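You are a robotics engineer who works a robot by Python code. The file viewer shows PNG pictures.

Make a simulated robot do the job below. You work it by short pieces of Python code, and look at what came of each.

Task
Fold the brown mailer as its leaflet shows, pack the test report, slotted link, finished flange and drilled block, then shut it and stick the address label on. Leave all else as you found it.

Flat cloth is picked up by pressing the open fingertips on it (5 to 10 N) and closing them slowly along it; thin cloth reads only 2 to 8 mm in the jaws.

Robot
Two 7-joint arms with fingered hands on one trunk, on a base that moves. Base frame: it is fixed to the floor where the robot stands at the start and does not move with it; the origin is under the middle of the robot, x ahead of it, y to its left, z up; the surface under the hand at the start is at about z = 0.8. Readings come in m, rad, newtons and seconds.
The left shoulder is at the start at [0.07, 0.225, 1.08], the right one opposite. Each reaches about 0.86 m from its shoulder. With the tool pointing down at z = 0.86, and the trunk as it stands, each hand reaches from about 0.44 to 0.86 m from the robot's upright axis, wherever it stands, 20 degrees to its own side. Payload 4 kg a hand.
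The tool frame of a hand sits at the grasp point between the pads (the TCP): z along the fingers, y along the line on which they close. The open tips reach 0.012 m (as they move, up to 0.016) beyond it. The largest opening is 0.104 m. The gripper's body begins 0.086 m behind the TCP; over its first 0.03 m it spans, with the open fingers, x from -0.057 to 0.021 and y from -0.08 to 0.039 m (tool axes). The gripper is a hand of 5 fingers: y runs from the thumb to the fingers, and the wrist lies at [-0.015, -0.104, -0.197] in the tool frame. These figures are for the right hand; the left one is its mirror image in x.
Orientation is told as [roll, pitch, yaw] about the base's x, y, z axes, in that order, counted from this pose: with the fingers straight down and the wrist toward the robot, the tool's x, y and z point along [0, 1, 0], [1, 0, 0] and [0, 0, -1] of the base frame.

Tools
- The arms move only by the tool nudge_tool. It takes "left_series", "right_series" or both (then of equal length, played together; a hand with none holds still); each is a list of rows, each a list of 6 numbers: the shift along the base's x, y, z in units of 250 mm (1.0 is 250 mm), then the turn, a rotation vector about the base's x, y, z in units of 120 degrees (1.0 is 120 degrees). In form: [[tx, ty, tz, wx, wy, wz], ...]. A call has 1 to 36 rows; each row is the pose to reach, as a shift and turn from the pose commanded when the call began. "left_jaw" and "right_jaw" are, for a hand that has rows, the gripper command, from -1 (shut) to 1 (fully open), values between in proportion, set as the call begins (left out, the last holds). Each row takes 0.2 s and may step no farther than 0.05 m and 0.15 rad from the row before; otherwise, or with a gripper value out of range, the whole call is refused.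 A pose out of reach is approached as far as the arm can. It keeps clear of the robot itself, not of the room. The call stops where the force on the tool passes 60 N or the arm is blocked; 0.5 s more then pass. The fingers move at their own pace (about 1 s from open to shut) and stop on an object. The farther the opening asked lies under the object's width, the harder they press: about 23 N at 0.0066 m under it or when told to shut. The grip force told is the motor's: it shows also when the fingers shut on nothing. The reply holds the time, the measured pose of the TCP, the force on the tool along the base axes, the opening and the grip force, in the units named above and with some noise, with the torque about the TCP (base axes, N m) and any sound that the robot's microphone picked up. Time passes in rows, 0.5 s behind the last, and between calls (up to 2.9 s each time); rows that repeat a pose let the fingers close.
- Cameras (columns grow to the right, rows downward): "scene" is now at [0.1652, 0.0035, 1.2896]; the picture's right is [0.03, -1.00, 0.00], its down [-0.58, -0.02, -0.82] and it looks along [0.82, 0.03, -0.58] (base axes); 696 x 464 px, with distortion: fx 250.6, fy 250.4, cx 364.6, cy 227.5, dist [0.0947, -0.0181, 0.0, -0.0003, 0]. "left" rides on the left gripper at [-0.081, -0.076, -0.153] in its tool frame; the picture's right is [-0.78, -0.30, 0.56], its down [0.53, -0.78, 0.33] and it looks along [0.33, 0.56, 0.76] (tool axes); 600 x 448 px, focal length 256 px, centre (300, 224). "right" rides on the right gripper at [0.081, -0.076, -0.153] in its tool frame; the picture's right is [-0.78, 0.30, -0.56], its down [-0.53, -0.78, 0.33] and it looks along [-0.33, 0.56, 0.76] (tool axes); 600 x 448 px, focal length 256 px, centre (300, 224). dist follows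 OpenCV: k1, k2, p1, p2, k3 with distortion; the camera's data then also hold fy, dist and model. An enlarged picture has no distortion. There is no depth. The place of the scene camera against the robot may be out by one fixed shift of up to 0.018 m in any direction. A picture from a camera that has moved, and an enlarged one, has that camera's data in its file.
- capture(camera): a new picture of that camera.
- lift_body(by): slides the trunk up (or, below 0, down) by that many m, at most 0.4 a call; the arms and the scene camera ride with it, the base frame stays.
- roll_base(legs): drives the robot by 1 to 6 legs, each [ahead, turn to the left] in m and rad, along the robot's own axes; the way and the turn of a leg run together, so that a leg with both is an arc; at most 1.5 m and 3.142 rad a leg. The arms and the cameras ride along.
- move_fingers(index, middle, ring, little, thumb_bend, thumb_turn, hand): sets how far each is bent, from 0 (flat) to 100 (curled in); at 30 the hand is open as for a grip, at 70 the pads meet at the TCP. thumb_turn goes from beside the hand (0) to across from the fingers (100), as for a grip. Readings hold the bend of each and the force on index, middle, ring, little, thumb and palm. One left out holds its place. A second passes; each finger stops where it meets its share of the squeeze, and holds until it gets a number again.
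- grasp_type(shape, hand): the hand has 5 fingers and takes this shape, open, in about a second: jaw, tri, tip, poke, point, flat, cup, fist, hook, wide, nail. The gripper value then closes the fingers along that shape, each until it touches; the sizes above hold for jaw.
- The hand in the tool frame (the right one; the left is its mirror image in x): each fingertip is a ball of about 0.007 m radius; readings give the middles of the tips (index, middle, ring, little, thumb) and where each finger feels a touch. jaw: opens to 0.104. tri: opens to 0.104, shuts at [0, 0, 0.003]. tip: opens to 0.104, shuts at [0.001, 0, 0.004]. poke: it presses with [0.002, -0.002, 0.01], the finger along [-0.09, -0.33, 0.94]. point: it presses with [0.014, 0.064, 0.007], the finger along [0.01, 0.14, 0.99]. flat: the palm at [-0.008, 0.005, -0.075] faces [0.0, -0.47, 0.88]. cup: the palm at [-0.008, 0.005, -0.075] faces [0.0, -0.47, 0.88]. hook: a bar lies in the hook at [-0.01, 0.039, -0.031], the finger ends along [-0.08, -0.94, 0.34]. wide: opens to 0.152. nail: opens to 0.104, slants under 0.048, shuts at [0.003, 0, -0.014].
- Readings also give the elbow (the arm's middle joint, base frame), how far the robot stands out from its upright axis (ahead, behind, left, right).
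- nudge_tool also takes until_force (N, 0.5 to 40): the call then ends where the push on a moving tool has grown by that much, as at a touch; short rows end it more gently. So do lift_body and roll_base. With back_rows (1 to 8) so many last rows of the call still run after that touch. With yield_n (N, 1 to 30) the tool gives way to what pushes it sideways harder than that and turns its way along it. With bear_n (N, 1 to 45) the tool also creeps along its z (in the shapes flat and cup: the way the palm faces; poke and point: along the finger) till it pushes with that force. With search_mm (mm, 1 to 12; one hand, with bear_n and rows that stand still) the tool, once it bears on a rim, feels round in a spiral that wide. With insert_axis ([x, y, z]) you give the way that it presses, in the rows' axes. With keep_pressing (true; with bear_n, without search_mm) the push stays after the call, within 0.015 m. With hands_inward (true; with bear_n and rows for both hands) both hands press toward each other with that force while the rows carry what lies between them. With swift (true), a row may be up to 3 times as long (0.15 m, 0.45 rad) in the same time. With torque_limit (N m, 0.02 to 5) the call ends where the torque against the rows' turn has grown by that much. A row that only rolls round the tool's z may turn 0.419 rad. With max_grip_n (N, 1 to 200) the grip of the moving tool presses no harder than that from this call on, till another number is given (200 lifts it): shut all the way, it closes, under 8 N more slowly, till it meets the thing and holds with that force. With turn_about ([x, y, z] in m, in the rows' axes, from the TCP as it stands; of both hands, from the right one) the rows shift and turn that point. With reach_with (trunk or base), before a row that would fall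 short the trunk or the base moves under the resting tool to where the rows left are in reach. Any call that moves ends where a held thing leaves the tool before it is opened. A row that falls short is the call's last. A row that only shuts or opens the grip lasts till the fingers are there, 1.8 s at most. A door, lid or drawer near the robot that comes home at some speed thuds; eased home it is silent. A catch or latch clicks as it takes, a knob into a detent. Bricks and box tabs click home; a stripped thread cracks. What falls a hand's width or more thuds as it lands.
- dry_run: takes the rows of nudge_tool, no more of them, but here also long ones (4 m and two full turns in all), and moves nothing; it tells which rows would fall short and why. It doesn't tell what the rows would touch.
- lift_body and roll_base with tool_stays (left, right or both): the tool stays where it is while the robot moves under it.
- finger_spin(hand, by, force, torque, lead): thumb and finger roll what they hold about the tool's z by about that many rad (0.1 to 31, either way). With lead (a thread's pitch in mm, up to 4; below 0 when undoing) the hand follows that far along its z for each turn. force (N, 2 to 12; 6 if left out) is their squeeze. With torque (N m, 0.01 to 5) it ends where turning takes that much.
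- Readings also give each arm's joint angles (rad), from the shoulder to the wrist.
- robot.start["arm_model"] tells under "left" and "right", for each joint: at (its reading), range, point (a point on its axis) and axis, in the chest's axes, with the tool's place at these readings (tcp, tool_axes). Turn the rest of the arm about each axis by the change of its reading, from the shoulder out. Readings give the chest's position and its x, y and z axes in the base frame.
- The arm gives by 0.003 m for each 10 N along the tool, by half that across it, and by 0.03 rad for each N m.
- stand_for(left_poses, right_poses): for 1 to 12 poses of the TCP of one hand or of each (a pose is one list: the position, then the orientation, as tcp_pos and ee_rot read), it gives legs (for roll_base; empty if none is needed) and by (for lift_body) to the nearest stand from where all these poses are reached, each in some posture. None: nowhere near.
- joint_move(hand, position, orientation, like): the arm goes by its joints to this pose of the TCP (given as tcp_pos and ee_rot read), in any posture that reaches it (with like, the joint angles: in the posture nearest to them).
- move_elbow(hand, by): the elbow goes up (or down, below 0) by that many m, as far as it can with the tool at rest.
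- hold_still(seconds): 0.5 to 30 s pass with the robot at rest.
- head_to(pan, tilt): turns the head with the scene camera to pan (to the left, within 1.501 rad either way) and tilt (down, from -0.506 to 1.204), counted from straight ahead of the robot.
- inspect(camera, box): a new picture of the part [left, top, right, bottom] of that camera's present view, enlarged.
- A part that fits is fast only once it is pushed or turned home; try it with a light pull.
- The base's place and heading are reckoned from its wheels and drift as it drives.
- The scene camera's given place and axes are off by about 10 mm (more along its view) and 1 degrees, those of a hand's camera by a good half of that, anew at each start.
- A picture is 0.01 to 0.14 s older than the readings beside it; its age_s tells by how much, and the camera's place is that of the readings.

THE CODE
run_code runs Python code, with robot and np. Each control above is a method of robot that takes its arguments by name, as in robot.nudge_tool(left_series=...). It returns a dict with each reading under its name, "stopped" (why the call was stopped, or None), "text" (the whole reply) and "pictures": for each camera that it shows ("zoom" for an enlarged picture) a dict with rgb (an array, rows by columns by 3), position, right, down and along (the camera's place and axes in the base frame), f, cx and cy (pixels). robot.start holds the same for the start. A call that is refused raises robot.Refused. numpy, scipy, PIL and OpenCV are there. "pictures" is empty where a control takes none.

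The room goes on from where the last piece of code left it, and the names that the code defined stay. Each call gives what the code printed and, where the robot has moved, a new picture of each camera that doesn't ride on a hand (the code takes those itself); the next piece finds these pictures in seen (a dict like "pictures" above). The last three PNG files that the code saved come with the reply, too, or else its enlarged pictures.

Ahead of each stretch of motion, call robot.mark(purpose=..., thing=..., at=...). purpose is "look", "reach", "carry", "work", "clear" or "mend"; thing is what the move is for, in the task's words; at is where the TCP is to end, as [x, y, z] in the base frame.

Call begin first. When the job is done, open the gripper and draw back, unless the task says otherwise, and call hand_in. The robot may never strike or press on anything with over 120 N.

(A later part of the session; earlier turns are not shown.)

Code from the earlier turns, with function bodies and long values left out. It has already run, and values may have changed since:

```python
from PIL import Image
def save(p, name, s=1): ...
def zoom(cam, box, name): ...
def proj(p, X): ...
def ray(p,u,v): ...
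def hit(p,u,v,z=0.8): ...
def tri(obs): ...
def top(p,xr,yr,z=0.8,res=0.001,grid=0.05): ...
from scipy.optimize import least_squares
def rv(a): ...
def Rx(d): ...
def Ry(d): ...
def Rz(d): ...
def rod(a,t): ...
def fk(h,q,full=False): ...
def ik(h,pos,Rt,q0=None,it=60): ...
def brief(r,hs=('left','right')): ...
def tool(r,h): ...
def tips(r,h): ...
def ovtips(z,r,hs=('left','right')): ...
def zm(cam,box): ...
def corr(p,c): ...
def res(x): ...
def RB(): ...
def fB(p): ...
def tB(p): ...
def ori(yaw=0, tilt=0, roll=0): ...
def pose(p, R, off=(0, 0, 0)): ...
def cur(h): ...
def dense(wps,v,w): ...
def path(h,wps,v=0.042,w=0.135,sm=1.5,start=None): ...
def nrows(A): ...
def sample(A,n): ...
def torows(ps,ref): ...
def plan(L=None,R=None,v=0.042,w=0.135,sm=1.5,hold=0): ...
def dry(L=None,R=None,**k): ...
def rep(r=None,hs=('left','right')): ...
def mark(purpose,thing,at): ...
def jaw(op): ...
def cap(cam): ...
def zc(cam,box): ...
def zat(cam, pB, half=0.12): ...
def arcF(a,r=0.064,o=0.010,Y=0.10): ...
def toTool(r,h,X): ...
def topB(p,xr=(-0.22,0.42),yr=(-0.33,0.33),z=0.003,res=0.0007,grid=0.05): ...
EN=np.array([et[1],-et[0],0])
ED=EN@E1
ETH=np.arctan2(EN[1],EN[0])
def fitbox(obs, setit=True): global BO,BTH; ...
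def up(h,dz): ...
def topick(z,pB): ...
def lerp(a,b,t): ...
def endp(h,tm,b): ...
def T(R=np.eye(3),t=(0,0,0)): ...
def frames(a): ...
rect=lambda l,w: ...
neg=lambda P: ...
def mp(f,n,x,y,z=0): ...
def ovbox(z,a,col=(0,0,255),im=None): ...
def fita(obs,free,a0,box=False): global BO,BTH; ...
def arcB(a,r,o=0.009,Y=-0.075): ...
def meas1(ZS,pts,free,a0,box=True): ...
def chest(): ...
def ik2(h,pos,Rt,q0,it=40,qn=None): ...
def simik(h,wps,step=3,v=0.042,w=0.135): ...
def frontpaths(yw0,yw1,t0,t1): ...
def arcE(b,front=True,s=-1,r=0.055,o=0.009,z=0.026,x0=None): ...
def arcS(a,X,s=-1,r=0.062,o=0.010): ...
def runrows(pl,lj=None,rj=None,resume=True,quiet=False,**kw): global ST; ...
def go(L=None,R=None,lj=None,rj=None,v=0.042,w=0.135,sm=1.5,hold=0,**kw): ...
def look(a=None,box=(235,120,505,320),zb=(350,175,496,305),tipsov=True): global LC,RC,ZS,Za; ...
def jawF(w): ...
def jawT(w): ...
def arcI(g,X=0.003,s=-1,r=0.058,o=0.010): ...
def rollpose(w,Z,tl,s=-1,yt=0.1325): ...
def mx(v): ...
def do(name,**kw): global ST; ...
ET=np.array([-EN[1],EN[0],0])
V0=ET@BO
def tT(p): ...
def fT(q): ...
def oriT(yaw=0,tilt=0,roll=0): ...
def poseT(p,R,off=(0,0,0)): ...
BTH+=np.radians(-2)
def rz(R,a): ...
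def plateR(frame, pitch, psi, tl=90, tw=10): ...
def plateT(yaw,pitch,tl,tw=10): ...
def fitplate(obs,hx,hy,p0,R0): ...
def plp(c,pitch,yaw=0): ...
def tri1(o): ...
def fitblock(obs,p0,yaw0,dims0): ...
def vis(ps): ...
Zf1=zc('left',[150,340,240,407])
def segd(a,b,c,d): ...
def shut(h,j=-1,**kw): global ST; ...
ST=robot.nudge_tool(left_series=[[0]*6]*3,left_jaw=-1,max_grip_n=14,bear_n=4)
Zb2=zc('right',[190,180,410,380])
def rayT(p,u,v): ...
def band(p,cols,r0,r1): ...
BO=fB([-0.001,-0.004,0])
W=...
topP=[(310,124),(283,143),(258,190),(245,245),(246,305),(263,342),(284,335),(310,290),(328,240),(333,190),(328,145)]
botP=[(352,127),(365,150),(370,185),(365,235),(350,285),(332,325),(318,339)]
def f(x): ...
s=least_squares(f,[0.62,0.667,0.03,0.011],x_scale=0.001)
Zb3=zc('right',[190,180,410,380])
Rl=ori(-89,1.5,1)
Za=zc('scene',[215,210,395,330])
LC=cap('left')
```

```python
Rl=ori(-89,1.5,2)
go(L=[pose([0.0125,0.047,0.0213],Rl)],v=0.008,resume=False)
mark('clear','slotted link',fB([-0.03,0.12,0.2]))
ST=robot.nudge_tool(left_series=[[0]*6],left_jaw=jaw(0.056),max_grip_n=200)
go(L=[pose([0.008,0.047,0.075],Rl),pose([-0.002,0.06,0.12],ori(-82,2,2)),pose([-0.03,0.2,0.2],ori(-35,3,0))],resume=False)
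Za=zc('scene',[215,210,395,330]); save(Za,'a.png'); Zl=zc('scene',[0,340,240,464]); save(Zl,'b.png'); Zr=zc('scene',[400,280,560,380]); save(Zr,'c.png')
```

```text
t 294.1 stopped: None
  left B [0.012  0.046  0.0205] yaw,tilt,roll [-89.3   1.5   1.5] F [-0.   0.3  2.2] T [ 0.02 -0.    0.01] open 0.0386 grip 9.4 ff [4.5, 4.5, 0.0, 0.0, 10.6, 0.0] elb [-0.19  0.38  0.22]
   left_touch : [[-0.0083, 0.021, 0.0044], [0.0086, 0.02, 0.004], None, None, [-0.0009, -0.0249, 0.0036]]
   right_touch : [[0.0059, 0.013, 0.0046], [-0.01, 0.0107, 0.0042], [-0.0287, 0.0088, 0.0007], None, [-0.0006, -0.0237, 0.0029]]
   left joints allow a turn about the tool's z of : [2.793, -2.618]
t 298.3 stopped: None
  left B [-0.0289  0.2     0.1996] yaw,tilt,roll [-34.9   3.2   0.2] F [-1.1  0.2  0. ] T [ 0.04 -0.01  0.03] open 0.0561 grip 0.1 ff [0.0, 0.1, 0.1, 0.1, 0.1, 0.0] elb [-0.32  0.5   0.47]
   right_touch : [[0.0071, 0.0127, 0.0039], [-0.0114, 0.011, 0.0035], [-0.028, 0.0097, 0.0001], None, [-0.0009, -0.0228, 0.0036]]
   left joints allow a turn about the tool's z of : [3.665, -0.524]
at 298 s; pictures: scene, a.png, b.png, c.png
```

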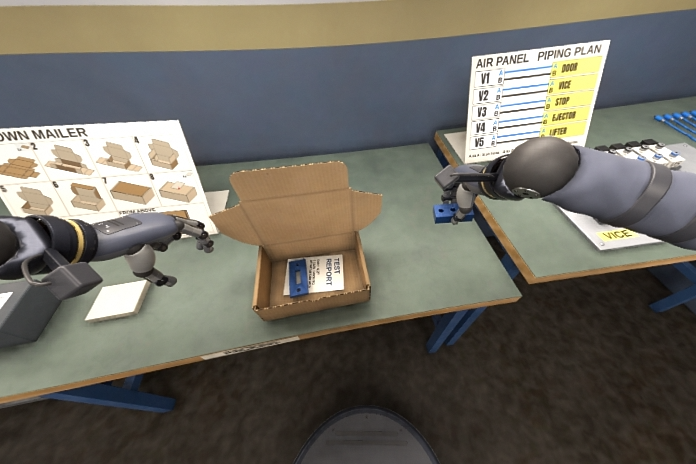

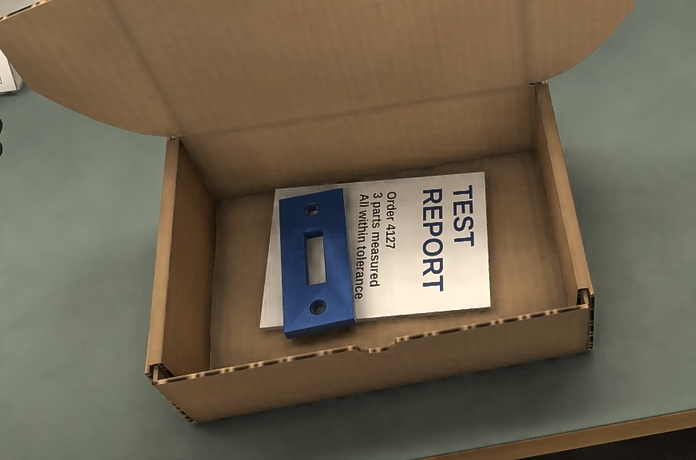

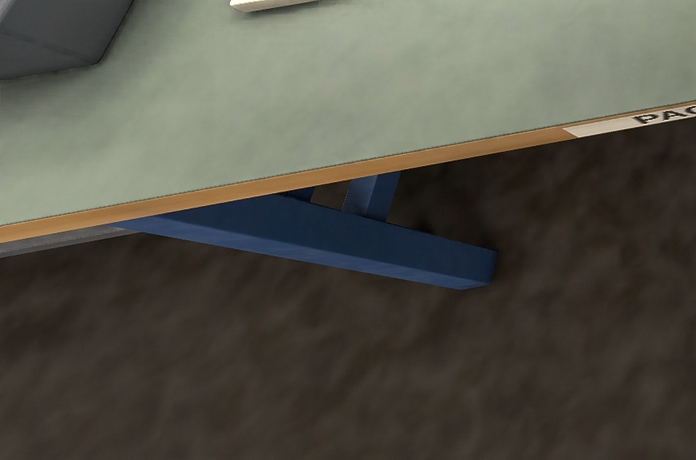

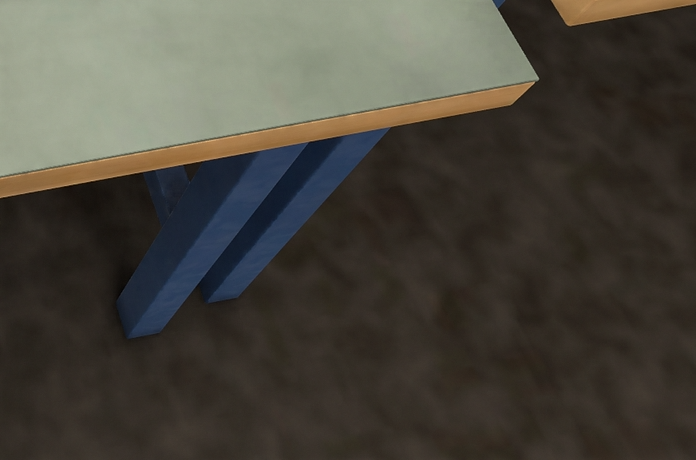

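```python
print('left leg',[tT(hit(Zl,*uv,0.0)).round(3) for uv in [(492,284),(497,251),(462,290)]],'right leg',[tT(hit(Zr,*uv,0.0)).round(3) for uv in [(128,338),(160,333),(116,304)]])
print('box top corners',[ (tB(hit(Za,*uv,z))).round(4) for uv,z in [((194,422),0.8),((591,350),0.8)]])
FLp=np.array([0.626,0.667])
def evalstand(u,v,hd,zs,yaw,tl=2):
    h=np.radians(hd)+ETH; C=rv([0,0,h]); c=fT([u,v,zs])
    q=np.array([0.95,0.9,-0.7,1.6,0.6,-1.3,0.6]); out=[]
    for pos,yw in [((0.45,0.80,0.22),yaw+10),((0.57,0.77,0.12),yaw),((0.62,0.70,0.05),yaw),((FLp[0],FLp[1],0.0125),yaw)]:
        p,R=poseT(pos,oriT(yw,tl,0))
        for k in range(4): q,e,pts=ik2('left',C.T@(p-c),C.T@R,q)
        el=tT(c+C@pts[3]); wr=tT(c+C@pts[5])
    d=min(segd(el,wr,np.array([0.335,0.718,0]),np.array([0.488,0.718,0.263])),segd(el,wr,np.array([0.488,0.3,0.263]),np.array([0.488,0.718,0.263])))
    return e,q,el,wr,d
for st in [(-0.19,0.50,-45,0.40),(-0.19,0.55,-45,0.40),(-0.21,0.60,-55,0.40),(-0.19,0.55,-50,0.48),(-0.18,0.52,-60,0.5),(-0.24,0.66,-60,0.38)]:
    for yaw in (-45,-65,-85):
        e,q,el,wr,d=evalstand(*st,yaw); print(st,yaw,round(e,4),q.round(2),el.round(2),wr.round(3),'clear',d.round(3))
```

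```text
left leg [array([ 0.07,  0.74, -0.8 ]), array([ 0.111,  0.744, -0.8  ]), array([ 0.07,  0.78, -0.8 ])] right leg [array([ 0.077, -0.42 , -0.8  ]), array([ 0.076, -0.457, -0.8  ]), array([ 0.114, -0.418, -0.8  ])]
box top corners [array([-0.0777,  0.1238,  0.    ]), array([-0.0808, -0.1225,  0.    ])]
(-0.19, 0.5, -45, 0.4) -45 0.0494 [ 2.97  2.23 -2.57  1.23  1.28 -1.01 -0.72] [0.2  0.81 0.21] [0.504 0.774 0.211] clear 0.061
(-0.19, 0.5, -45, 0.4) -65 0.0699 [ 2.97  2.19 -2.57  1.16  1.48 -1.15 -1.11] [0.2  0.82 0.22] [0.512 0.793 0.216] clear 0.078
(-0.19, 0.5, -45, 0.4) -85 0.0245 [ 1.01  1.   -1.72  0.03  2.86 -1.42 -1.9 ] [0.32 0.68 0.29] [0.608 0.774 0.21 ] clear 0.014
(-0.19, 0.55, -45, 0.4) -45 0.0 [ 0.76  1.36 -1.22  1.    2.21 -0.54 -0.79] [0.29 0.84 0.34] [0.558 0.756 0.206] clear 0.061
(-0.19, 0.55, -45, 0.4) -65 0.0 [ 0.61  1.16 -0.67  0.68  2.04 -0.99 -1.26] [0.3  0.8  0.29] [0.593 0.774 0.206] clear 0.068
(-0.19, 0.55, -45, 0.4) -85 0.0152 [ 1.07  0.95 -1.77  0.07  2.86 -1.36 -1.84] [0.33 0.71 0.3 ] [0.618 0.777 0.208] clear 0.028
(-0.21, 0.6, -55, 0.4) -45 0.0258 [ 2.97  2.2  -2.57  1.15  1.24 -0.97 -0.61] [0.23 0.84 0.21] [0.531 0.768 0.209] clear 0.066
(-0.21, 0.6, -55, 0.4) -65 0.0448 [ 2.97  2.16 -2.57  1.06  1.47 -1.1  -1.04] [0.24 0.84 0.23] [0.542 0.79  0.213] clear 0.085
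(-0.21, 0.6, -55, 0.4) -85 0.0711 [ 2.97  2.12 -2.57  1.02  1.59 -1.26 -1.37] [0.24 0.85 0.24] [0.549 0.801 0.22 ] clear 0.094
(-0.19, 0.55, -50, 0.48) -45 0.0 [ 0.22  1.19 -0.57  0.77 -0.96  0.57  2.12] [0.29 0.8  0.35] [0.558 0.756 0.206] clear 0.05
(-0.19, 0.55, -50, 0.48) -65 0.0009 [ 0.69  0.99 -0.85  0.12 -0.79  1.06  1.48] [0.32 0.71 0.34] [0.592 0.774 0.206] clear 0.03
(-0.19, 0.55, -50, 0.48) -85 0.0467 [ 0.54  0.97 -0.07  0.33  1.61 -1.35 -1.77] [0.31 0.73 0.33] [0.597 0.763 0.221] clear 0.032
(-0.18, 0.52, -60, 0.5) -45 0.0002 [ 2.92  2.26 -2.45  0.7  -1.67  0.9   2.01] [0.26 0.73 0.3 ] [0.558 0.756 0.206] clear 0.03
(-0.18, 0.52, -60, 0.5) -65 0.0235 [ 0.08  1.09 -0.03  0.24 -0.98  1.09  1.43] [0.33 0.66 0.35] [0.59  0.759 0.211] clear 0.004
(-0.18, 0.52, -60, 0.5) -85 0.0413 [-0.02  1.14 -0.13  0.38 -0.87  1.2   1.25] [0.33 0.66 0.36] [0.596 0.758 0.221] clear 0.013
(-0.24, 0.66, -60, 0.38) -45 0.0316 [ 2.97  2.14 -2.57  1.11  1.24 -0.95 -0.53] [0.23 0.86 0.21] [0.525 0.773 0.209] clear 0.072
(-0.24, 0.66, -60, 0.38) -65 0.0496 [ 2.97  2.1  -2.57  1.02  1.49 -1.06 -0.97] [0.24 0.87 0.22] [0.538 0.794 0.213] clear 0.091
(-0.24, 0.66, -60, 0.38) -85 0.0754 [ 2.97  2.07 -2.57  0.97  1.61 -1.22 -1.32] [0.24 0.87 0.23] [0.545 0.806 0.22 ] clear 0.101
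at 298 s; pictures: none, as the robot has not moved
```

```python
def basepose():
    x,y,h=ST['robot x, y, heading']; t=tT([x,y,0.8]); return np.array([t[0],t[1],h-ETH])
def simlegs(b,legs):
    u,v,h=b
    for d,a in legs:
        s=d*(np.sinc(a/2/np.pi)); u+=s*np.cos(h+a/2); v+=s*np.sin(h+a/2); h+=a
    return np.array([u,v,h])
def legs3(tg,d1,d3,guess):
    b=basepose(); tg=np.array([tg[0],tg[1],np.radians(tg[2])])
    s=least_squares(lambda x:simlegs(b,[[d1,x[0]],[x[1],0],[d3,x[2]]])-tg,guess); x=s.x
    return [[d1,round(float(x[0]),4)],[round(float(x[1]),4),0.0],[d3,round(float(x[2]),4)]]
lg=legs3((-0.195,0.59,-45),0.02,0.06,[1.4,0.55,-2.0]); print(basepose(),lg,simlegs(basepose(),lg[:2]))
mark('reach','finished flange',fT([0.626,0.667,0.0125]))
do('lift_body',by=0.17)
do('roll_base',legs=lg); rep()
print(basepose(),np.degrees(basepose()[2]))
for h in ('left','right'): print(h,tT(cur(h)[0]).round(3),tT(ST[h+'_elbow']).round(3))
SC=cap('scene'); LC=cap('left'); save(LC,'b.png')
```

```text
[-0.3608571 -0.0278876 -0.1731423] [[0.02, 1.5693], [0.602, 0.0], [0.06, -2.1816]] [-0.24151194  0.57529521  1.3961577 ]
t 313.5 stopped: None
  left B [0.2115 0.4505 0.3717] yaw,tilt,roll [-74.6   3.1   0.2] F [ 0.  -0.4  0.5] T [0.01 0.04 0.01] open 0.0561 grip 0.0 ff [0.0, 0.1, 0.0, 0.0, 0.0, 0.1] elb [0.18 0.87 0.64]
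  right B [-0.0937  0.0368  0.3676] yaw,tilt,roll [-46.6   2.9   1.9] F [ 0.4  0.4 -1. ] T [ 0.01 -0.02 -0.01] open 0.0212 grip 22.9 ff [13.0, 5.7, 2.9, 0.2, 21.8, 0.0] elb [-0.49  0.05  0.53]
   right_touch : [[0.0055, 0.0141, 0.004], [-0.0102, 0.0121, 0.0041], [-0.0268, 0.0094, -0.0003], None, [-0.0003, -0.022, 0.003]]
[-0.17859015  0.57156232 -0.8651423 ] -49.569002394433426
left [0.324 0.471 0.372] [0.278 0.885 0.637]
right [0.031 0.048 0.368] [-0.369  0.054  0.528]
at 314 s; pictures: scene, b.png
```

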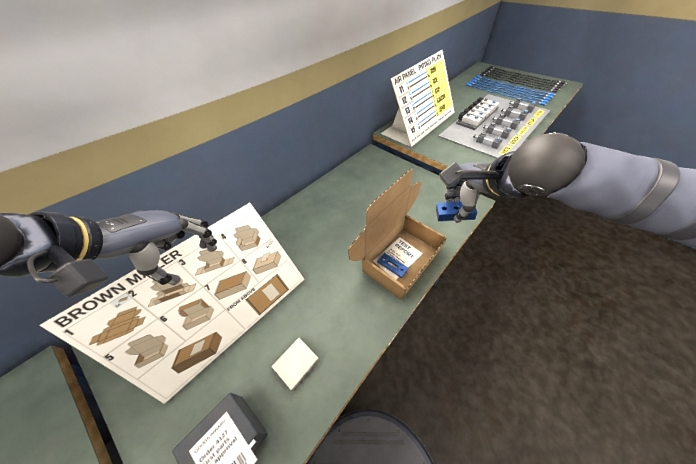

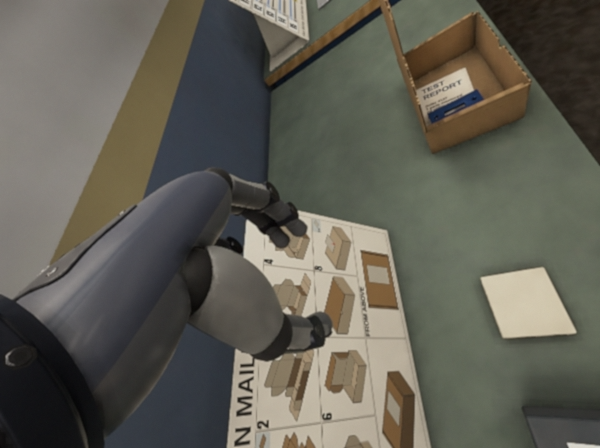

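```python
Za=zc('scene',[250,220,460,400]); save(Za,'a.png'); Zc_=zc('scene',[30,290,350,464]); save(Zc_,'b.png'); Zd=zc('scene',[160,380,286,464]); save(Zd,'c.png')
print(fT([0,0,0]),fT([1,0,0])-fT([0,0,0]),fT([0,1,0])-fT([0,0,0]),ETH,EN,ET,ED,V0)
```

```text
[ 0.52090693 -0.36952394  0.8       ] [0.98043395 0.19684832 0.        ] [-0.19684832  0.98043395  0.        ] 0.19814229871181627 [0.98043395 0.19684832 0.        ] [-0.19684832  0.98043395  0.        ] 0.43797467477339835 -0.4648334679344415
at 314 s; pictures: a.png, b.png, c.png
```

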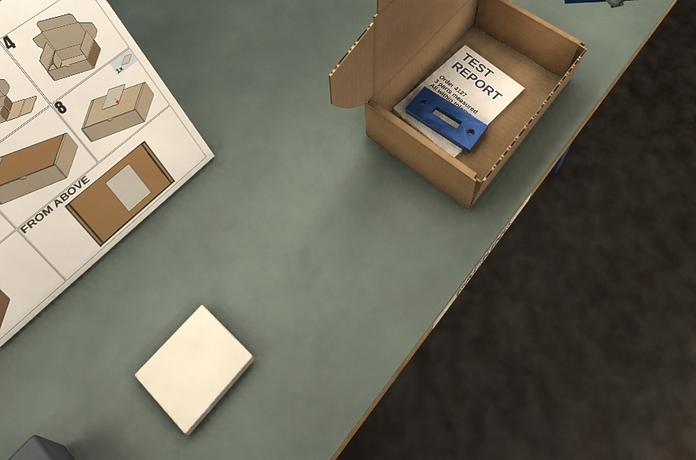

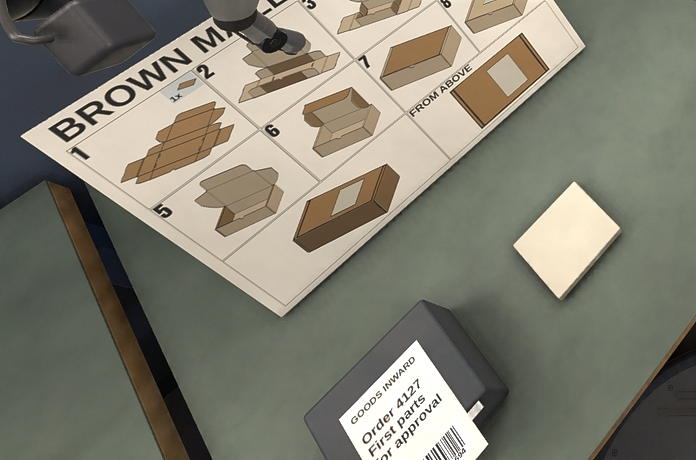

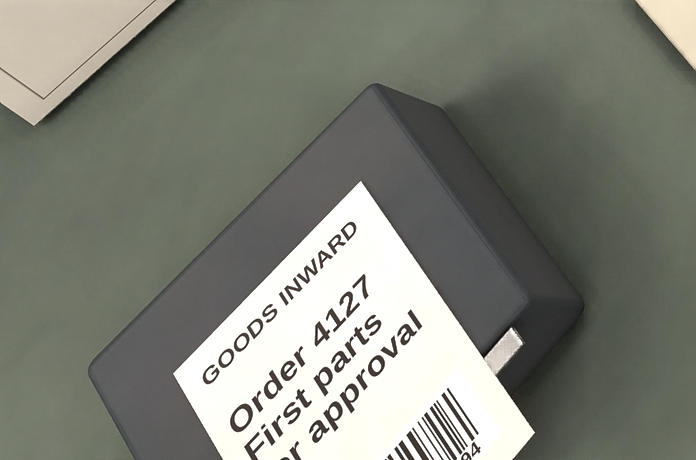

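```python
def rereg(pts,lines):
    # pts: (measured base xyz, true bench uv); lines: (measured base xyz, true u)
    global EN,ET,ED,V0,ETH,BO,BTH
    bt=tT(BO); bth=BTH-ETH; O=fT([0,0,0])
    def f(x):
        R=rv([0,0,ETH+x[2]]); g=lambda P:R.T@(P-O-[x[0],x[1],0])
        return np.r_[np.concatenate([g(P)[:2]-np.array(t)[:2] for P,t in pts]),[g(P)[0]-t for P,t in lines]]*1000
    s=least_squares(f,[0,0,0],x_scale=[0.001,0.001,0.01]); print('shift',s.x[:2].round(4),np.degrees(s.x[2]).round(2),'res',s.fun.round(1))
    ETH+=s.x[2]; O=O+[s.x[0],s.x[1],0]; EN=np.array([np.cos(ETH),np.sin(ETH),0]); ET=np.array([-np.sin(ETH),np.cos(ETH),0]); ED=O@EN; V0=O@ET
    assert np.allclose(fT([0,0,0]),O,atol=1e-6)
    BO=fT(bt); BTH=ETH+bth
# the box frame was moved by the drift of the last stand: put it back on the bench frame
BO=fT([0.1267,0.0183,0])
rereg([(hit(Za,213,155,0.803),(0.337,0.295)),(hit(Za,470,208,0.8),tT(fB([-0.081,0.1225,0]))),(hit(Za,367,136,0.8),tT(fB([0.081,0.1225,0])))],[(hit(Za,331,459,0.8),-0.001),(hit(Za,431,325,0.8),-0.001),(hit(Za,672,2,0.8),-0.001),(hit(Zc_,590,459,0.8),-0.001)])
print(basepose(),np.degrees(basepose()[2]),'leaflet BL',tT(hit(Zc_,282,317,0.803)).round(3),'TL',tT(hit(Zc_,21,135,1.063)).round(3),'bench left edge',tT(hit(Zc_,85,178,0.8)).round(3),tT(hit(Zc_,212,458,0.8)).round(3))
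c,C=chest(); print('shoulder',tT(c+C@np.array([0.07,0.225,0])).round(3),ST['left_joint angles'])
```

```text
shift [ 0.0166 -0.0148] 0.33 res [-3.3 -2.2  1.9  0.8 -1.1  1.4  0.9  0.8  0.7  0.1]
[-0.18855835  0.59038285 -0.87085714] -49.89643868695504 leaflet BL [0.334 0.713 0.003] TL [0.486 0.713 0.263] bench left edge [0.665 0.806 0.   ] [0.273 0.808 0.   ]
shoulder [0.03  0.684 0.57 ] [0.426, 1.803, -0.569, 2.374, 1.33, -0.67, 0.445]
at 314 s; pictures: none, as the robot has not moved
```

```python
FLp=np.array([0.625,0.665])
W0=[poseT([0.40,0.68,0.365],oriT(-62,3)),poseT([0.53,0.81,0.33],oriT(-55,3))]
Wf=lambda dz:[poseT([0.59,0.775,0.105+dz],oriT(-62,2)),poseT([0.62,0.69,0.05+dz],oriT(-65,2)),poseT([FLp[0],FLp[1],0.0125+dz],oriT(-65,2))]
dry(L=W0); dry(L=W0+[poseT([0.53,0.81,0.33],oriT(-55,3))]+Wf(0.18)); simik('left',W0+Wf(0.18),step=2)
```

```text
rows 12 every row is in reach
left fingertips at the last pose, as now bent (base frame): [[0.911, 0.486, 1.127], [0.923, 0.499, 1.127], [0.901, 0.541, 1.184], [0.908, 0.551, 1.191], [0.865, 0.541, 1.125]]
rows 17 every row is in reach
left fingertips at the last pose, as now bent (base frame): [[1.028, 0.36, 0.989], [1.042, 0.371, 0.989], [1.028, 0.415, 1.047], [1.037, 0.424, 1.054], [0.992, 0.422, 0.988]]
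0 [ 0.61  1.82 -0.76  2.37  1.37 -0.67  0.38] 0.0 elb [0.16 0.89 0.63] wr [0.19 0.59 0.56]
2 [ 0.98  2.01 -1.19  2.32  1.6  -0.59  0.05] 0.0 elb [0.1  0.94 0.64] wr [0.21 0.66 0.56]
4 [ 1.39  2.14 -1.52  2.2   1.76 -0.75 -0.26] 0.0002 elb [0.05 0.97 0.6 ] wr [0.24 0.73 0.56]
6 [ 1.8   2.19 -1.73  1.99  1.75 -1.   -0.45] 0.0002 elb [0.03 0.98 0.53] wr [0.28 0.79 0.55]
8 [ 2.2   2.19 -1.88  1.7   1.64 -1.25 -0.62] 0.0002 elb [0.05 0.95 0.46] wr [0.34 0.84 0.53]
10 [ 2.62  2.15 -2.04  1.38  1.47 -1.42 -0.81] 0.0 elb [0.1  0.91 0.42] wr [0.39 0.87 0.51]
12 [ 2.97  2.07 -2.42  1.1   1.46 -1.36 -0.99] 0.0 elb [0.15 0.86 0.42] wr [0.45 0.83 0.47]
13 [ 2.97  2.04 -2.57  1.11  1.53 -1.24 -0.97] 0.0101 elb [0.15 0.86 0.43] wr [0.46 0.81 0.45]
14 [ 2.97  2.12 -2.57  1.19  1.47 -1.19 -0.95] 0.0339 elb [0.14 0.86 0.41] wr [0.44 0.79 0.43]
15 [ 2.97  2.19 -2.57  1.24  1.42 -1.14 -0.94] 0.0529 elb [0.13 0.85 0.39] wr [0.43 0.77 0.4 ]
16 [ 2.97  2.22 -2.57  1.26  1.4  -1.12 -0.95] 0.0595 elb [0.12 0.85 0.38] wr [0.42 0.77 0.39]
at 314 s; pictures: scene
```

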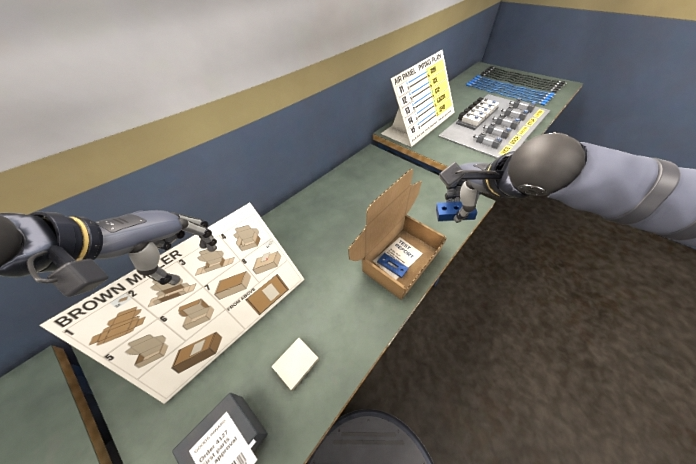

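```python
go(L=W0,lj=jaw(0.078),resume=False)
def lclear():
    el=tT(ST['left_elbow']); p,R=cur('left'); wr=tT(p+R@np.array([0.015,-0.104,-0.197])); cm=tT(p+R@np.array([-0.081,-0.076,-0.153]))
    e0,e1,e2=np.array([0.334,0.713,0]),np.array([0.486,0.713,0.263]),np.array([0.486,0.3,0.263])
    print('tcp',tT(p).round(3),'elbow',el.round(3),'wrist',wr.round(3),'cam',cm.round(3),'forearm-edge',min(segd(el,wr,e0,e1),segd(el,wr,e1,e2)).round(3),'cam-edge',min(segd(cm,cm,e0,e1),segd(cm,cm,e1,e2)).round(3),ST['left_joint angles'])
lclear(); LC=cap('left'); save(LC,'b.png')
```

```text
t 316.5 stopped: None
  left B [0.4248 0.7804 0.3294] yaw,tilt,roll [-56.6   3.2  -0.2] F [0.3 0.3 0. ] T [-0.01  0.02  0.  ] open 0.0787 grip 0.0 ff [0.0, 0.0, 0.0, 0.0, 0.0, 0.0] elb [0.08 0.96 0.61]
   right_touch : [[0.0047, 0.014, 0.0038], [-0.0097, 0.0115, 0.0045], [-0.0276, 0.0104, 0.0007], None, [0.0003, -0.0217, 0.0036]]
   left joints allow a turn about the tool's z of : [2.269, -0.698]
tcp [0.529 0.81  0.329] elbow [0.184 0.977 0.607] wrist [0.476 0.913 0.52 ] cam [0.415 0.833 0.478] forearm-edge 0.326 cam-edge 0.257 [1.264, 2.032, -1.613, 1.459, 2.363, -0.796, -1.021]
at 316 s; pictures: scene, b.png
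```

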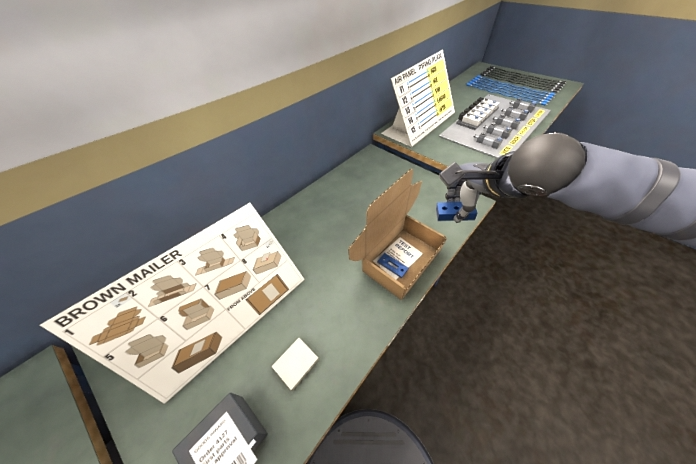

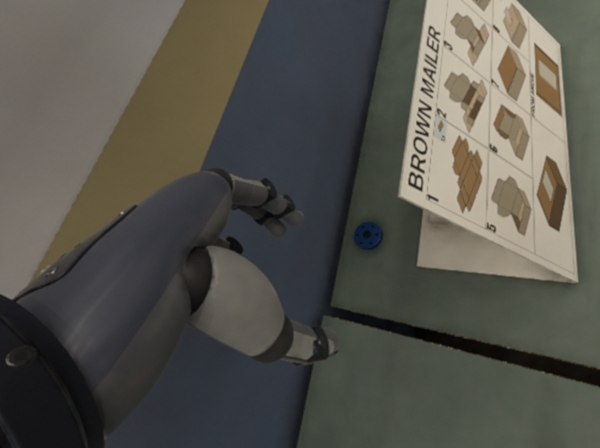

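```python
Zf3=zc('left',[330,195,440,277]); save(Zf3,'a.png')
do('lift_body',by=-0.17); lclear()
LC=cap('left'); save(LC,'b.png'); Zf4=zat('left',tB(fT([FLp[0],FLp[1],0.01])),0.07); save(Zf4,'c.png')
dry(L=Wf(0))
```

```text
tcp [0.527 0.812 0.16 ] elbow [0.182 0.975 0.442] wrist [0.474 0.915 0.351] cam [0.413 0.835 0.309] forearm-edge 0.221 cam-edge 0.15 [1.229, 2.035, -1.599, 1.466, 2.388, -0.782, -1.031]
rows 8 every row is in reach
left fingertips at the last pose, as now bent (base frame): [[1.036, 0.35, 0.81], [1.051, 0.36, 0.81], [1.031, 0.414, 0.867], [1.04, 0.422, 0.874], [0.988, 0.43, 0.808]]
at 319 s; pictures: scene, a.png, b.png, c.png
```

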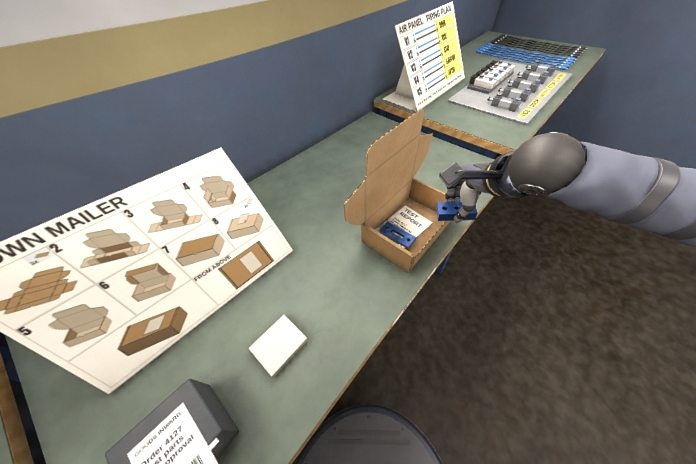

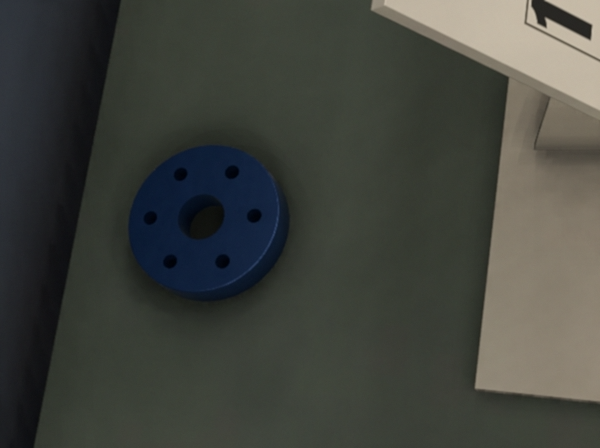

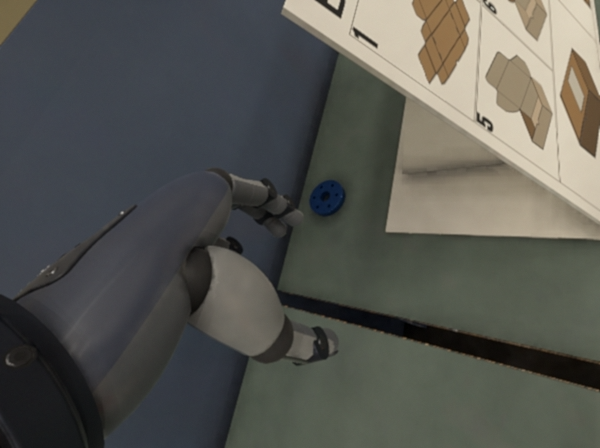

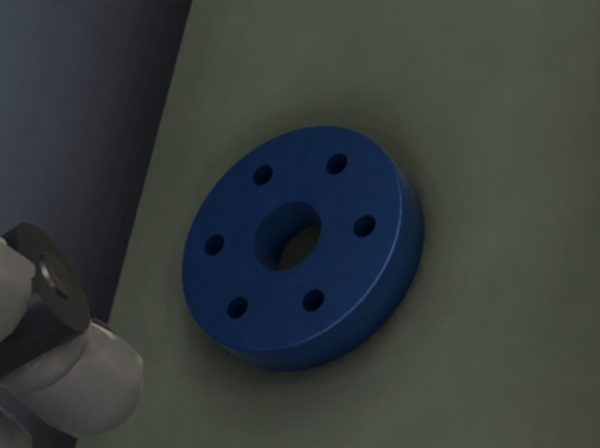

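```python
def fitfl(Z,topP,botP):
    def f(x):
        r=[np.linalg.norm(tT(hit(Z,*uv,0.8+x[3]))[:2]-x[:2])-x[2] for uv in topP]+[np.linalg.norm(tT(hit(Z,*uv,0.8))[:2]-x[:2])-x[2] for uv in botP]
        return np.array(r)*1000
    s=least_squares(f,[0.62,0.667,0.03,0.011],x_scale=0.001); print(s.x.round(4),s.fun.round(1)); return s.x
F1=fitfl(Zf4,[(320,126),(235,165),(183,265),(215,340),(262,350),(350,315),(401,210),(385,158)],[(424,225),(400,297),(340,356),(280,370)])
hs=np.array([tT(hit(Zf4,*uv,0.812)) for uv in [(262,175),(337,163),(364,226),(313,300),(237,307),(214,245)]]); print(hs.mean(0).round(4))
hs2=np.array([tT(hit(Zf3,*uv,0.812)) for uv in [(181,174),(232,172),(254,216),(223,261),(170,262),(150,218)]]); print(hs2.mean(0).round(4))
print('back edge',tT(hit(Zf4,190,0,0.8)).round(3),tT(hit(Zf4,110,320,0.8)).round(3),'foot',tT(hit(LC,386,232,0.803)).round(3))
FLp=hs.mean(0)[:2]
W=[poseT([0.585,0.775,0.105],oriT(-62,2)),poseT([FLp[0]-0.004,FLp[1]+0.025,0.055],oriT(-65,2)),poseT([FLp[0],FLp[1],0.03],oriT(-65,1.8))]
go(L=W,v=0.035,resume=False); lclear(); print([tT(t).round(4) for t in tips(ST,'left')])
LC=cap('left'); save(LC,'b.png'); Zf5=zc('left',[200,180,420,380]); save(Zf5,'c.png')
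```

```text
[0.6288 0.6668 0.0291 0.0107] [ 0.4  0.2 -0.2  0.1 -0.3  0.7 -0.2 -0.6  0.3 -0.4  0.3 -0.1]
[0.6282 0.6671 0.012 ]
[0.6294 0.6676 0.012 ]
back edge [0.687 0.585 0.   ] [0.685 0.681 0.   ] foot [0.529 0.72  0.003]
t 321.7 stopped: None
  left B [0.52   0.6333 0.0295] yaw,tilt,roll [-66.7   1.7   0. ] F [0.2 0.3 0. ] T [ 0.01 -0.02 -0.03] open 0.0788 grip 0.1 ff [0.0, 0.0, 0.1, 0.0, 0.1, 0.0] elb [0.22 0.81 0.36]
   right_touch : [[0.0062, 0.0133, 0.003], [-0.0103, 0.0119, 0.0041], [-0.0276, 0.0101, 0.0008], None, [-0.0011, -0.0217, 0.0025]]
   left joints allow a turn about the tool's z of : [0.349, -0.349]
tcp [0.628 0.666 0.029] elbow [0.323 0.832 0.36 ] wrist [0.596 0.772 0.223] cam [0.521 0.705 0.18 ] forearm-edge 0.082 cam-edge 0.072 [1.168, 1.361, -1.763, 0.846, 2.683, -0.757, -1.34]
[array([0.6398, 0.6199, 0.0268]), array([0.6567, 0.628 , 0.027 ]), array([0.6476, 0.6851, 0.0842]), array([0.6579, 0.6899, 0.0915]), array([0.6087, 0.7084, 0.0252])]
at 322 s; pictures: scene, b.png, c.png
```

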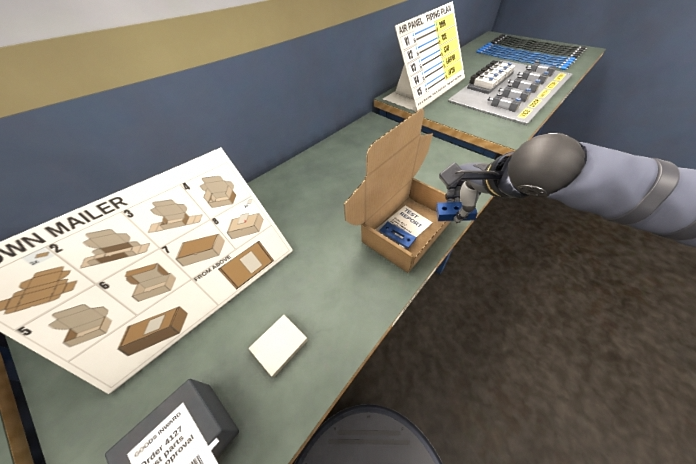

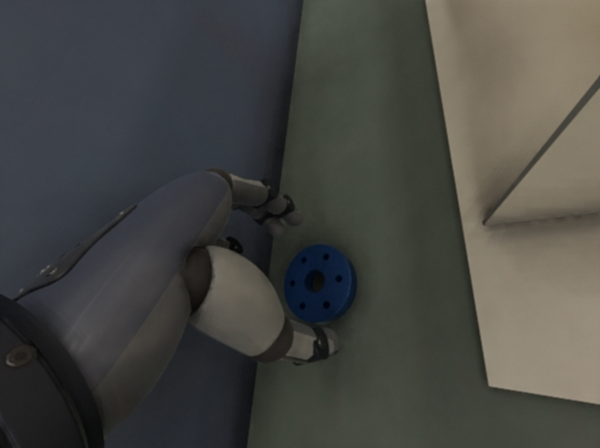

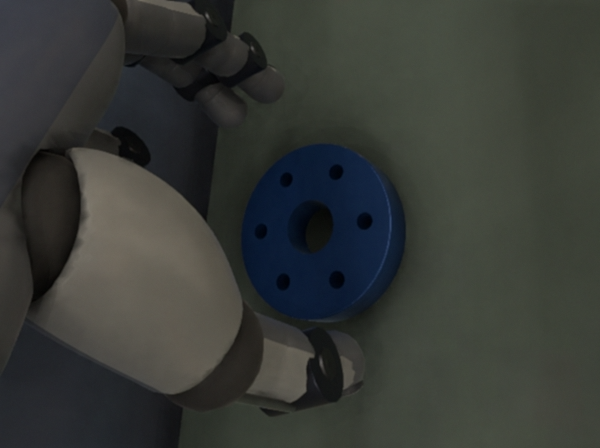

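```python
hs=np.array([tT(hit(Zf5,*uv,0.8115)) for uv in [(286,179),(336,172),(364,221),(337,280),(283,282),(261,231)]]); print(hs.mean(0).round(4))
F2=fitfl(Zf5,[(322,144),(270,166),(243,225),(262,290),(310,319),(360,298),(391,235),(375,170)],[(405,225),(392,277),(360,312)])
FLp=hs.mean(0)[:2]; Rg=oriT(-65,0.7,0)
mark('reach','finished flange',fT([FLp[0],FLp[1],0.0122]))
go(L=[poseT([FLp[0],FLp[1],0.017],Rg,(0,0,0))+(0.012,),poseT([FLp[0],FLp[1],0.006],Rg)],v=0.005,until_force=4,resume=False)
print([tT(t).round(4) for t in tips(ST,'left')])
ST=robot.nudge_tool(left_series=[[0]*6]*3,left_jaw=-1,max_grip_n=15,bear_n=6); rep(hs=('left',)); print([tT(t).round(4) for t in tips(ST,'left')])
Zf6=zc('left',[200,180,420,380]); save(Zf6,'b.png')
```

```text
[0.6267 0.6697 0.0115]
[0.6268 0.6692 0.0292 0.0104] [-0.4  0.8  0.2 -1.2  0.4  0.4  0.  -0.3 -0.  -0.2  0.3]
t 323.3 stopped: stopped in row 5 (left hand): the force on the tool changed by as much as was asked; the commanded pose now lies on the row's line, as far along as the tool got
  left B [0.5196 0.6377 0.012 ] yaw,tilt,roll [-66.5   0.6   0.2] F [-0.1 -1.1  0. ] T [-0.03 -0.01 -0.01] open 0.0788 grip 0.3 ff [0.0, 0.7, 0.0, 0.0, 0.0, 0.0] elb [0.22 0.8  0.35]
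   left_touch : [None, [0.0091, 0.0461, 0.0122], None, None, None]
   right_touch : [[0.0071, 0.0136, 0.0041], [-0.0094, 0.011, 0.0041], [-0.0277, 0.0101, 0.0006], [-0.04, 0.0093, -0.0104], [-0.0007, -0.0216, 0.0035]]
   left joints allow a turn about the tool's z of : [0.349, -0.349]
   stopped in row 5 (left hand) : the force on the tool changed by as much as was asked; the commanded pose now lies on the row's line, as far along as the tool got
[array([0.6394, 0.6244, 0.0084]), array([0.6563, 0.6325, 0.0087]), array([0.6472, 0.6886, 0.0669]), array([0.6576, 0.6933, 0.0743]), array([0.6081, 0.7129, 0.0086])]
t 325.0 stopped: None
  left B [0.5193 0.6371 0.0112] yaw,tilt,roll [-66.5   0.6   0.2] F [0.2 1.2 5.7] T [0.07 0.07 0.01] open 0.0509 grip 0.1 ff [2.2, 0.8, 0.0, 0.1, 4.7, 0.1] elb [0.22 0.8  0.35]
   left_mean force : [-0.3, 0.64, 5.91]
   left_touch : [[-0.0084, 0.0266, 0.0072], [0.0123, 0.0275, 0.012], None, None, [-0.0016, -0.0424, 0.0089]]
   right_mean force : [-0.03, 0.16, -1.52]
   right_touch : [[0.0065, 0.014, 0.0044], [-0.0101, 0.0118, 0.0034], [-0.0265, 0.0098, -0.0003], None, [-0.0012, -0.0215, 0.0028]]
   left joints allow a turn about the tool's z of : [0.175, -0.349]
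[array([0.6314, 0.6412, 0.0076]), array([0.6484, 0.6469, 0.0079]), array([0.6469, 0.688 , 0.0661]), array([0.6572, 0.6927, 0.0735]), array([0.6113, 0.7054, 0.008 ])]
at 325 s; pictures: scene, b.png
```

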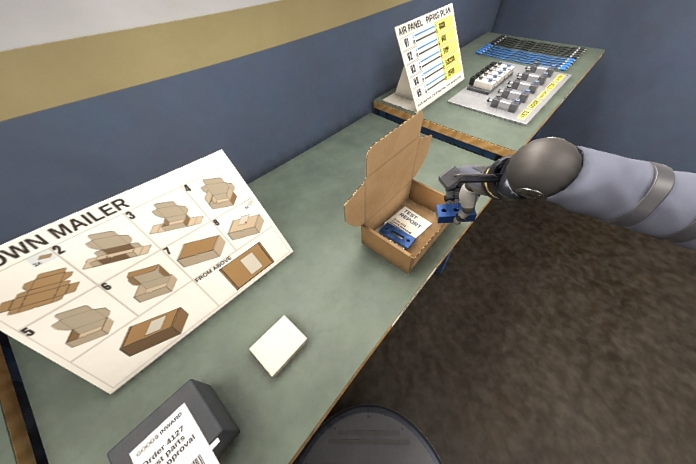

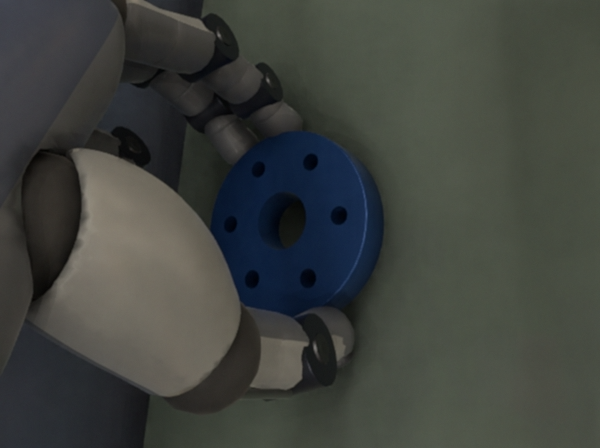

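```python
mark('carry','finished flange',fB([-0.005,-0.003,0.02]))
p,R=cur('left')
go(L=[(p+[0,0,0.002],R,0.0015),(p+[0,0,0.016],R)],v=0.006,resume=False); print(ST['left_fingertips'])
Zf7=zc('left',[200,180,420,380]); Image.fromarray(np.hstack([Zf6['rgb'],Zf7['rgb']])).save('b.png')
```

```text
t 326.7 stopped: None
  left B [0.5199 0.6354 0.0232] yaw,tilt,roll [-66.7   0.6   0.2] F [-0.3  0.1 -0.3] T [-0.    0.03  0.  ] open 0.046 grip 15.4 ff [7.8, 7.6, 0.0, 0.0, 14.8, 0.0] elb [0.22 0.81 0.35]
   left_touch : [[-0.0069, 0.0222, 0.0044], [0.008, 0.022, 0.0039], None, None, [0.0024, -0.033, 0.0024]]
   right_touch : [[0.0068, 0.0137, 0.0042], [-0.0102, 0.0121, 0.0052], [-0.027, 0.0098, -0.0001], None, [-0.0003, -0.0221, 0.0025]]
   left joints allow a turn about the tool's z of : [0.349, -0.349]
[[-0.0084, 0.0259, 0.0041], [0.0093, 0.0264, 0.0043], [0.0253, -0.0061, -0.064], [0.0363, -0.0059, -0.0693], [0.0004, -0.0371, 0.0027]]
at 327 s; pictures: scene, b.png
```

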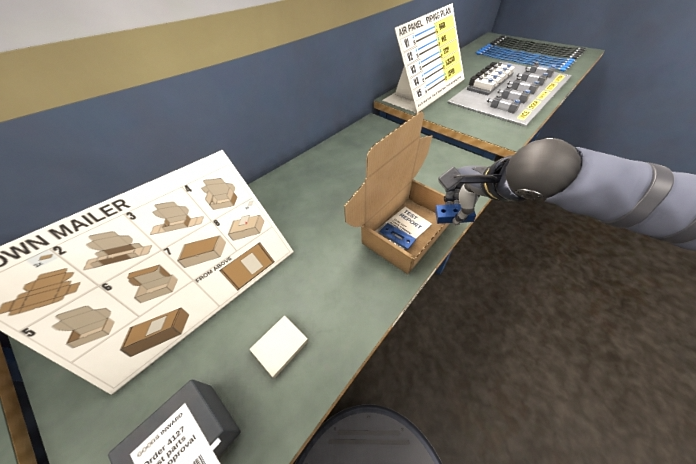

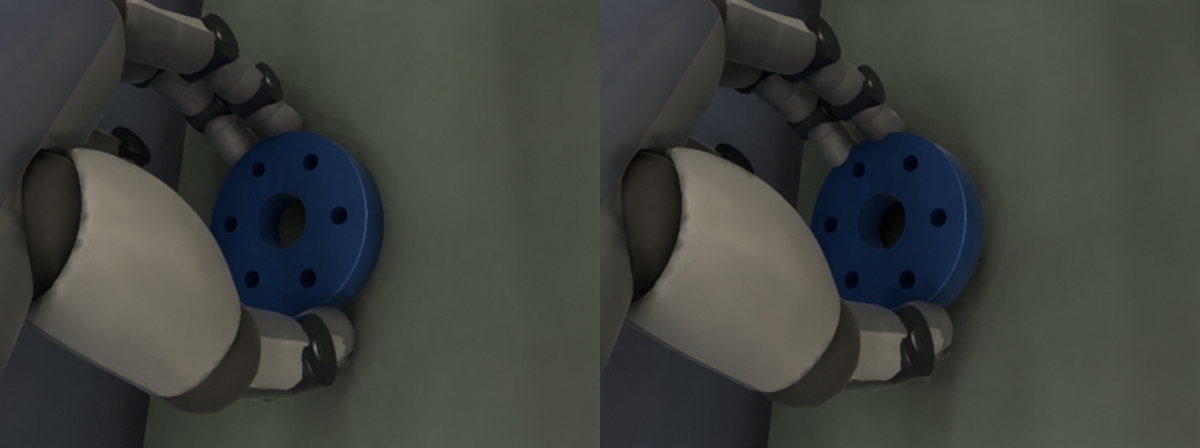

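```python
W=[poseT([0.618,0.70,0.04],oriT(-65,1)),poseT([0.58,0.775,0.06],oriT(-62,2)),poseT([0.50,0.80,0.075],oriT(-55,2))]
go(L=W,v=0.025,resume=False); lclear(); print(ST['left_fingertips'])
Zf8=zc('left',[200,180,420,380]); Image.fromarray(np.hstack([Zf7['rgb'],Zf8['rgb']])).save('b.png')
def holes(Z,guess):
    g=Z['rgb'].astype(float).sum(2); out=[]
    for u,v in guess:
        for it in range(3):
            u0,v0=int(round(u)),int(round(v)); P=g[v0-13:v0+14,u0-13:u0+14]; w=np.clip(np.median(P)*0.7-P,0,None); yy,xx=np.mgrid[-13:14,-13:14]
            u,v=u0+(w*xx).sum()/w.sum(),v0+(w*yy).sum()/w.sum()
        out.append((u,v))
    return np.array(out)
HG=[(310,162),(339,216),(307,279)]
for Z in (Zf6,Zf7,Zf8): print(holes(Z,HG).round(1).tolist())
```

```text
t 329.2 stopped: None
  left B [0.3951 0.7695 0.0748] yaw,tilt,roll [-56.7   1.9   0. ] F [-0.2  0.4 -0.5] T [-0.05 -0.02  0.01] open 0.0459 grip 15.0 ff [7.8, 7.6, 0.0, 0.0, 14.8, 0.0] elb [0.11 0.94 0.45]
   left_touch : [[-0.0072, 0.0217, 0.0037], [0.0074, 0.0226, 0.0037], None, None, [0.0014, -0.0326, 0.003]]
   right_touch : [[0.0077, 0.0143, 0.0036], [-0.011, 0.0123, 0.0039], [-0.0269, 0.01, 0.0007], None, [0.0004, -0.0221, 0.0031]]
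   left joints allow a turn about the tool's z of : [2.269, -1.396]
tcp [0.5   0.799 0.075] elbow [0.206 0.959 0.452] wrist [0.449 0.898 0.268] cam [0.387 0.819 0.225] forearm-edge 0.188 cam-edge 0.125 [1.068, 1.96, -1.787, 1.527, 2.733, -0.501, -1.351]
[[-0.0084, 0.0259, 0.0041], [0.0093, 0.0264, 0.0043], [0.0255, -0.0049, -0.0655], [0.0366, -0.0059, -0.0703], [0.0004, -0.0371, 0.0027]]
[[310.5, 161.5], [339.1, 215.4], [308.1, 277.9]]
[[310.5, 163.1], [338.4, 217.3], [307.1, 279.3]]
[[310.6, 163.1], [338.4, 217.2], [307.2, 279.5]]
at 329 s; pictures: scene, b.png
```

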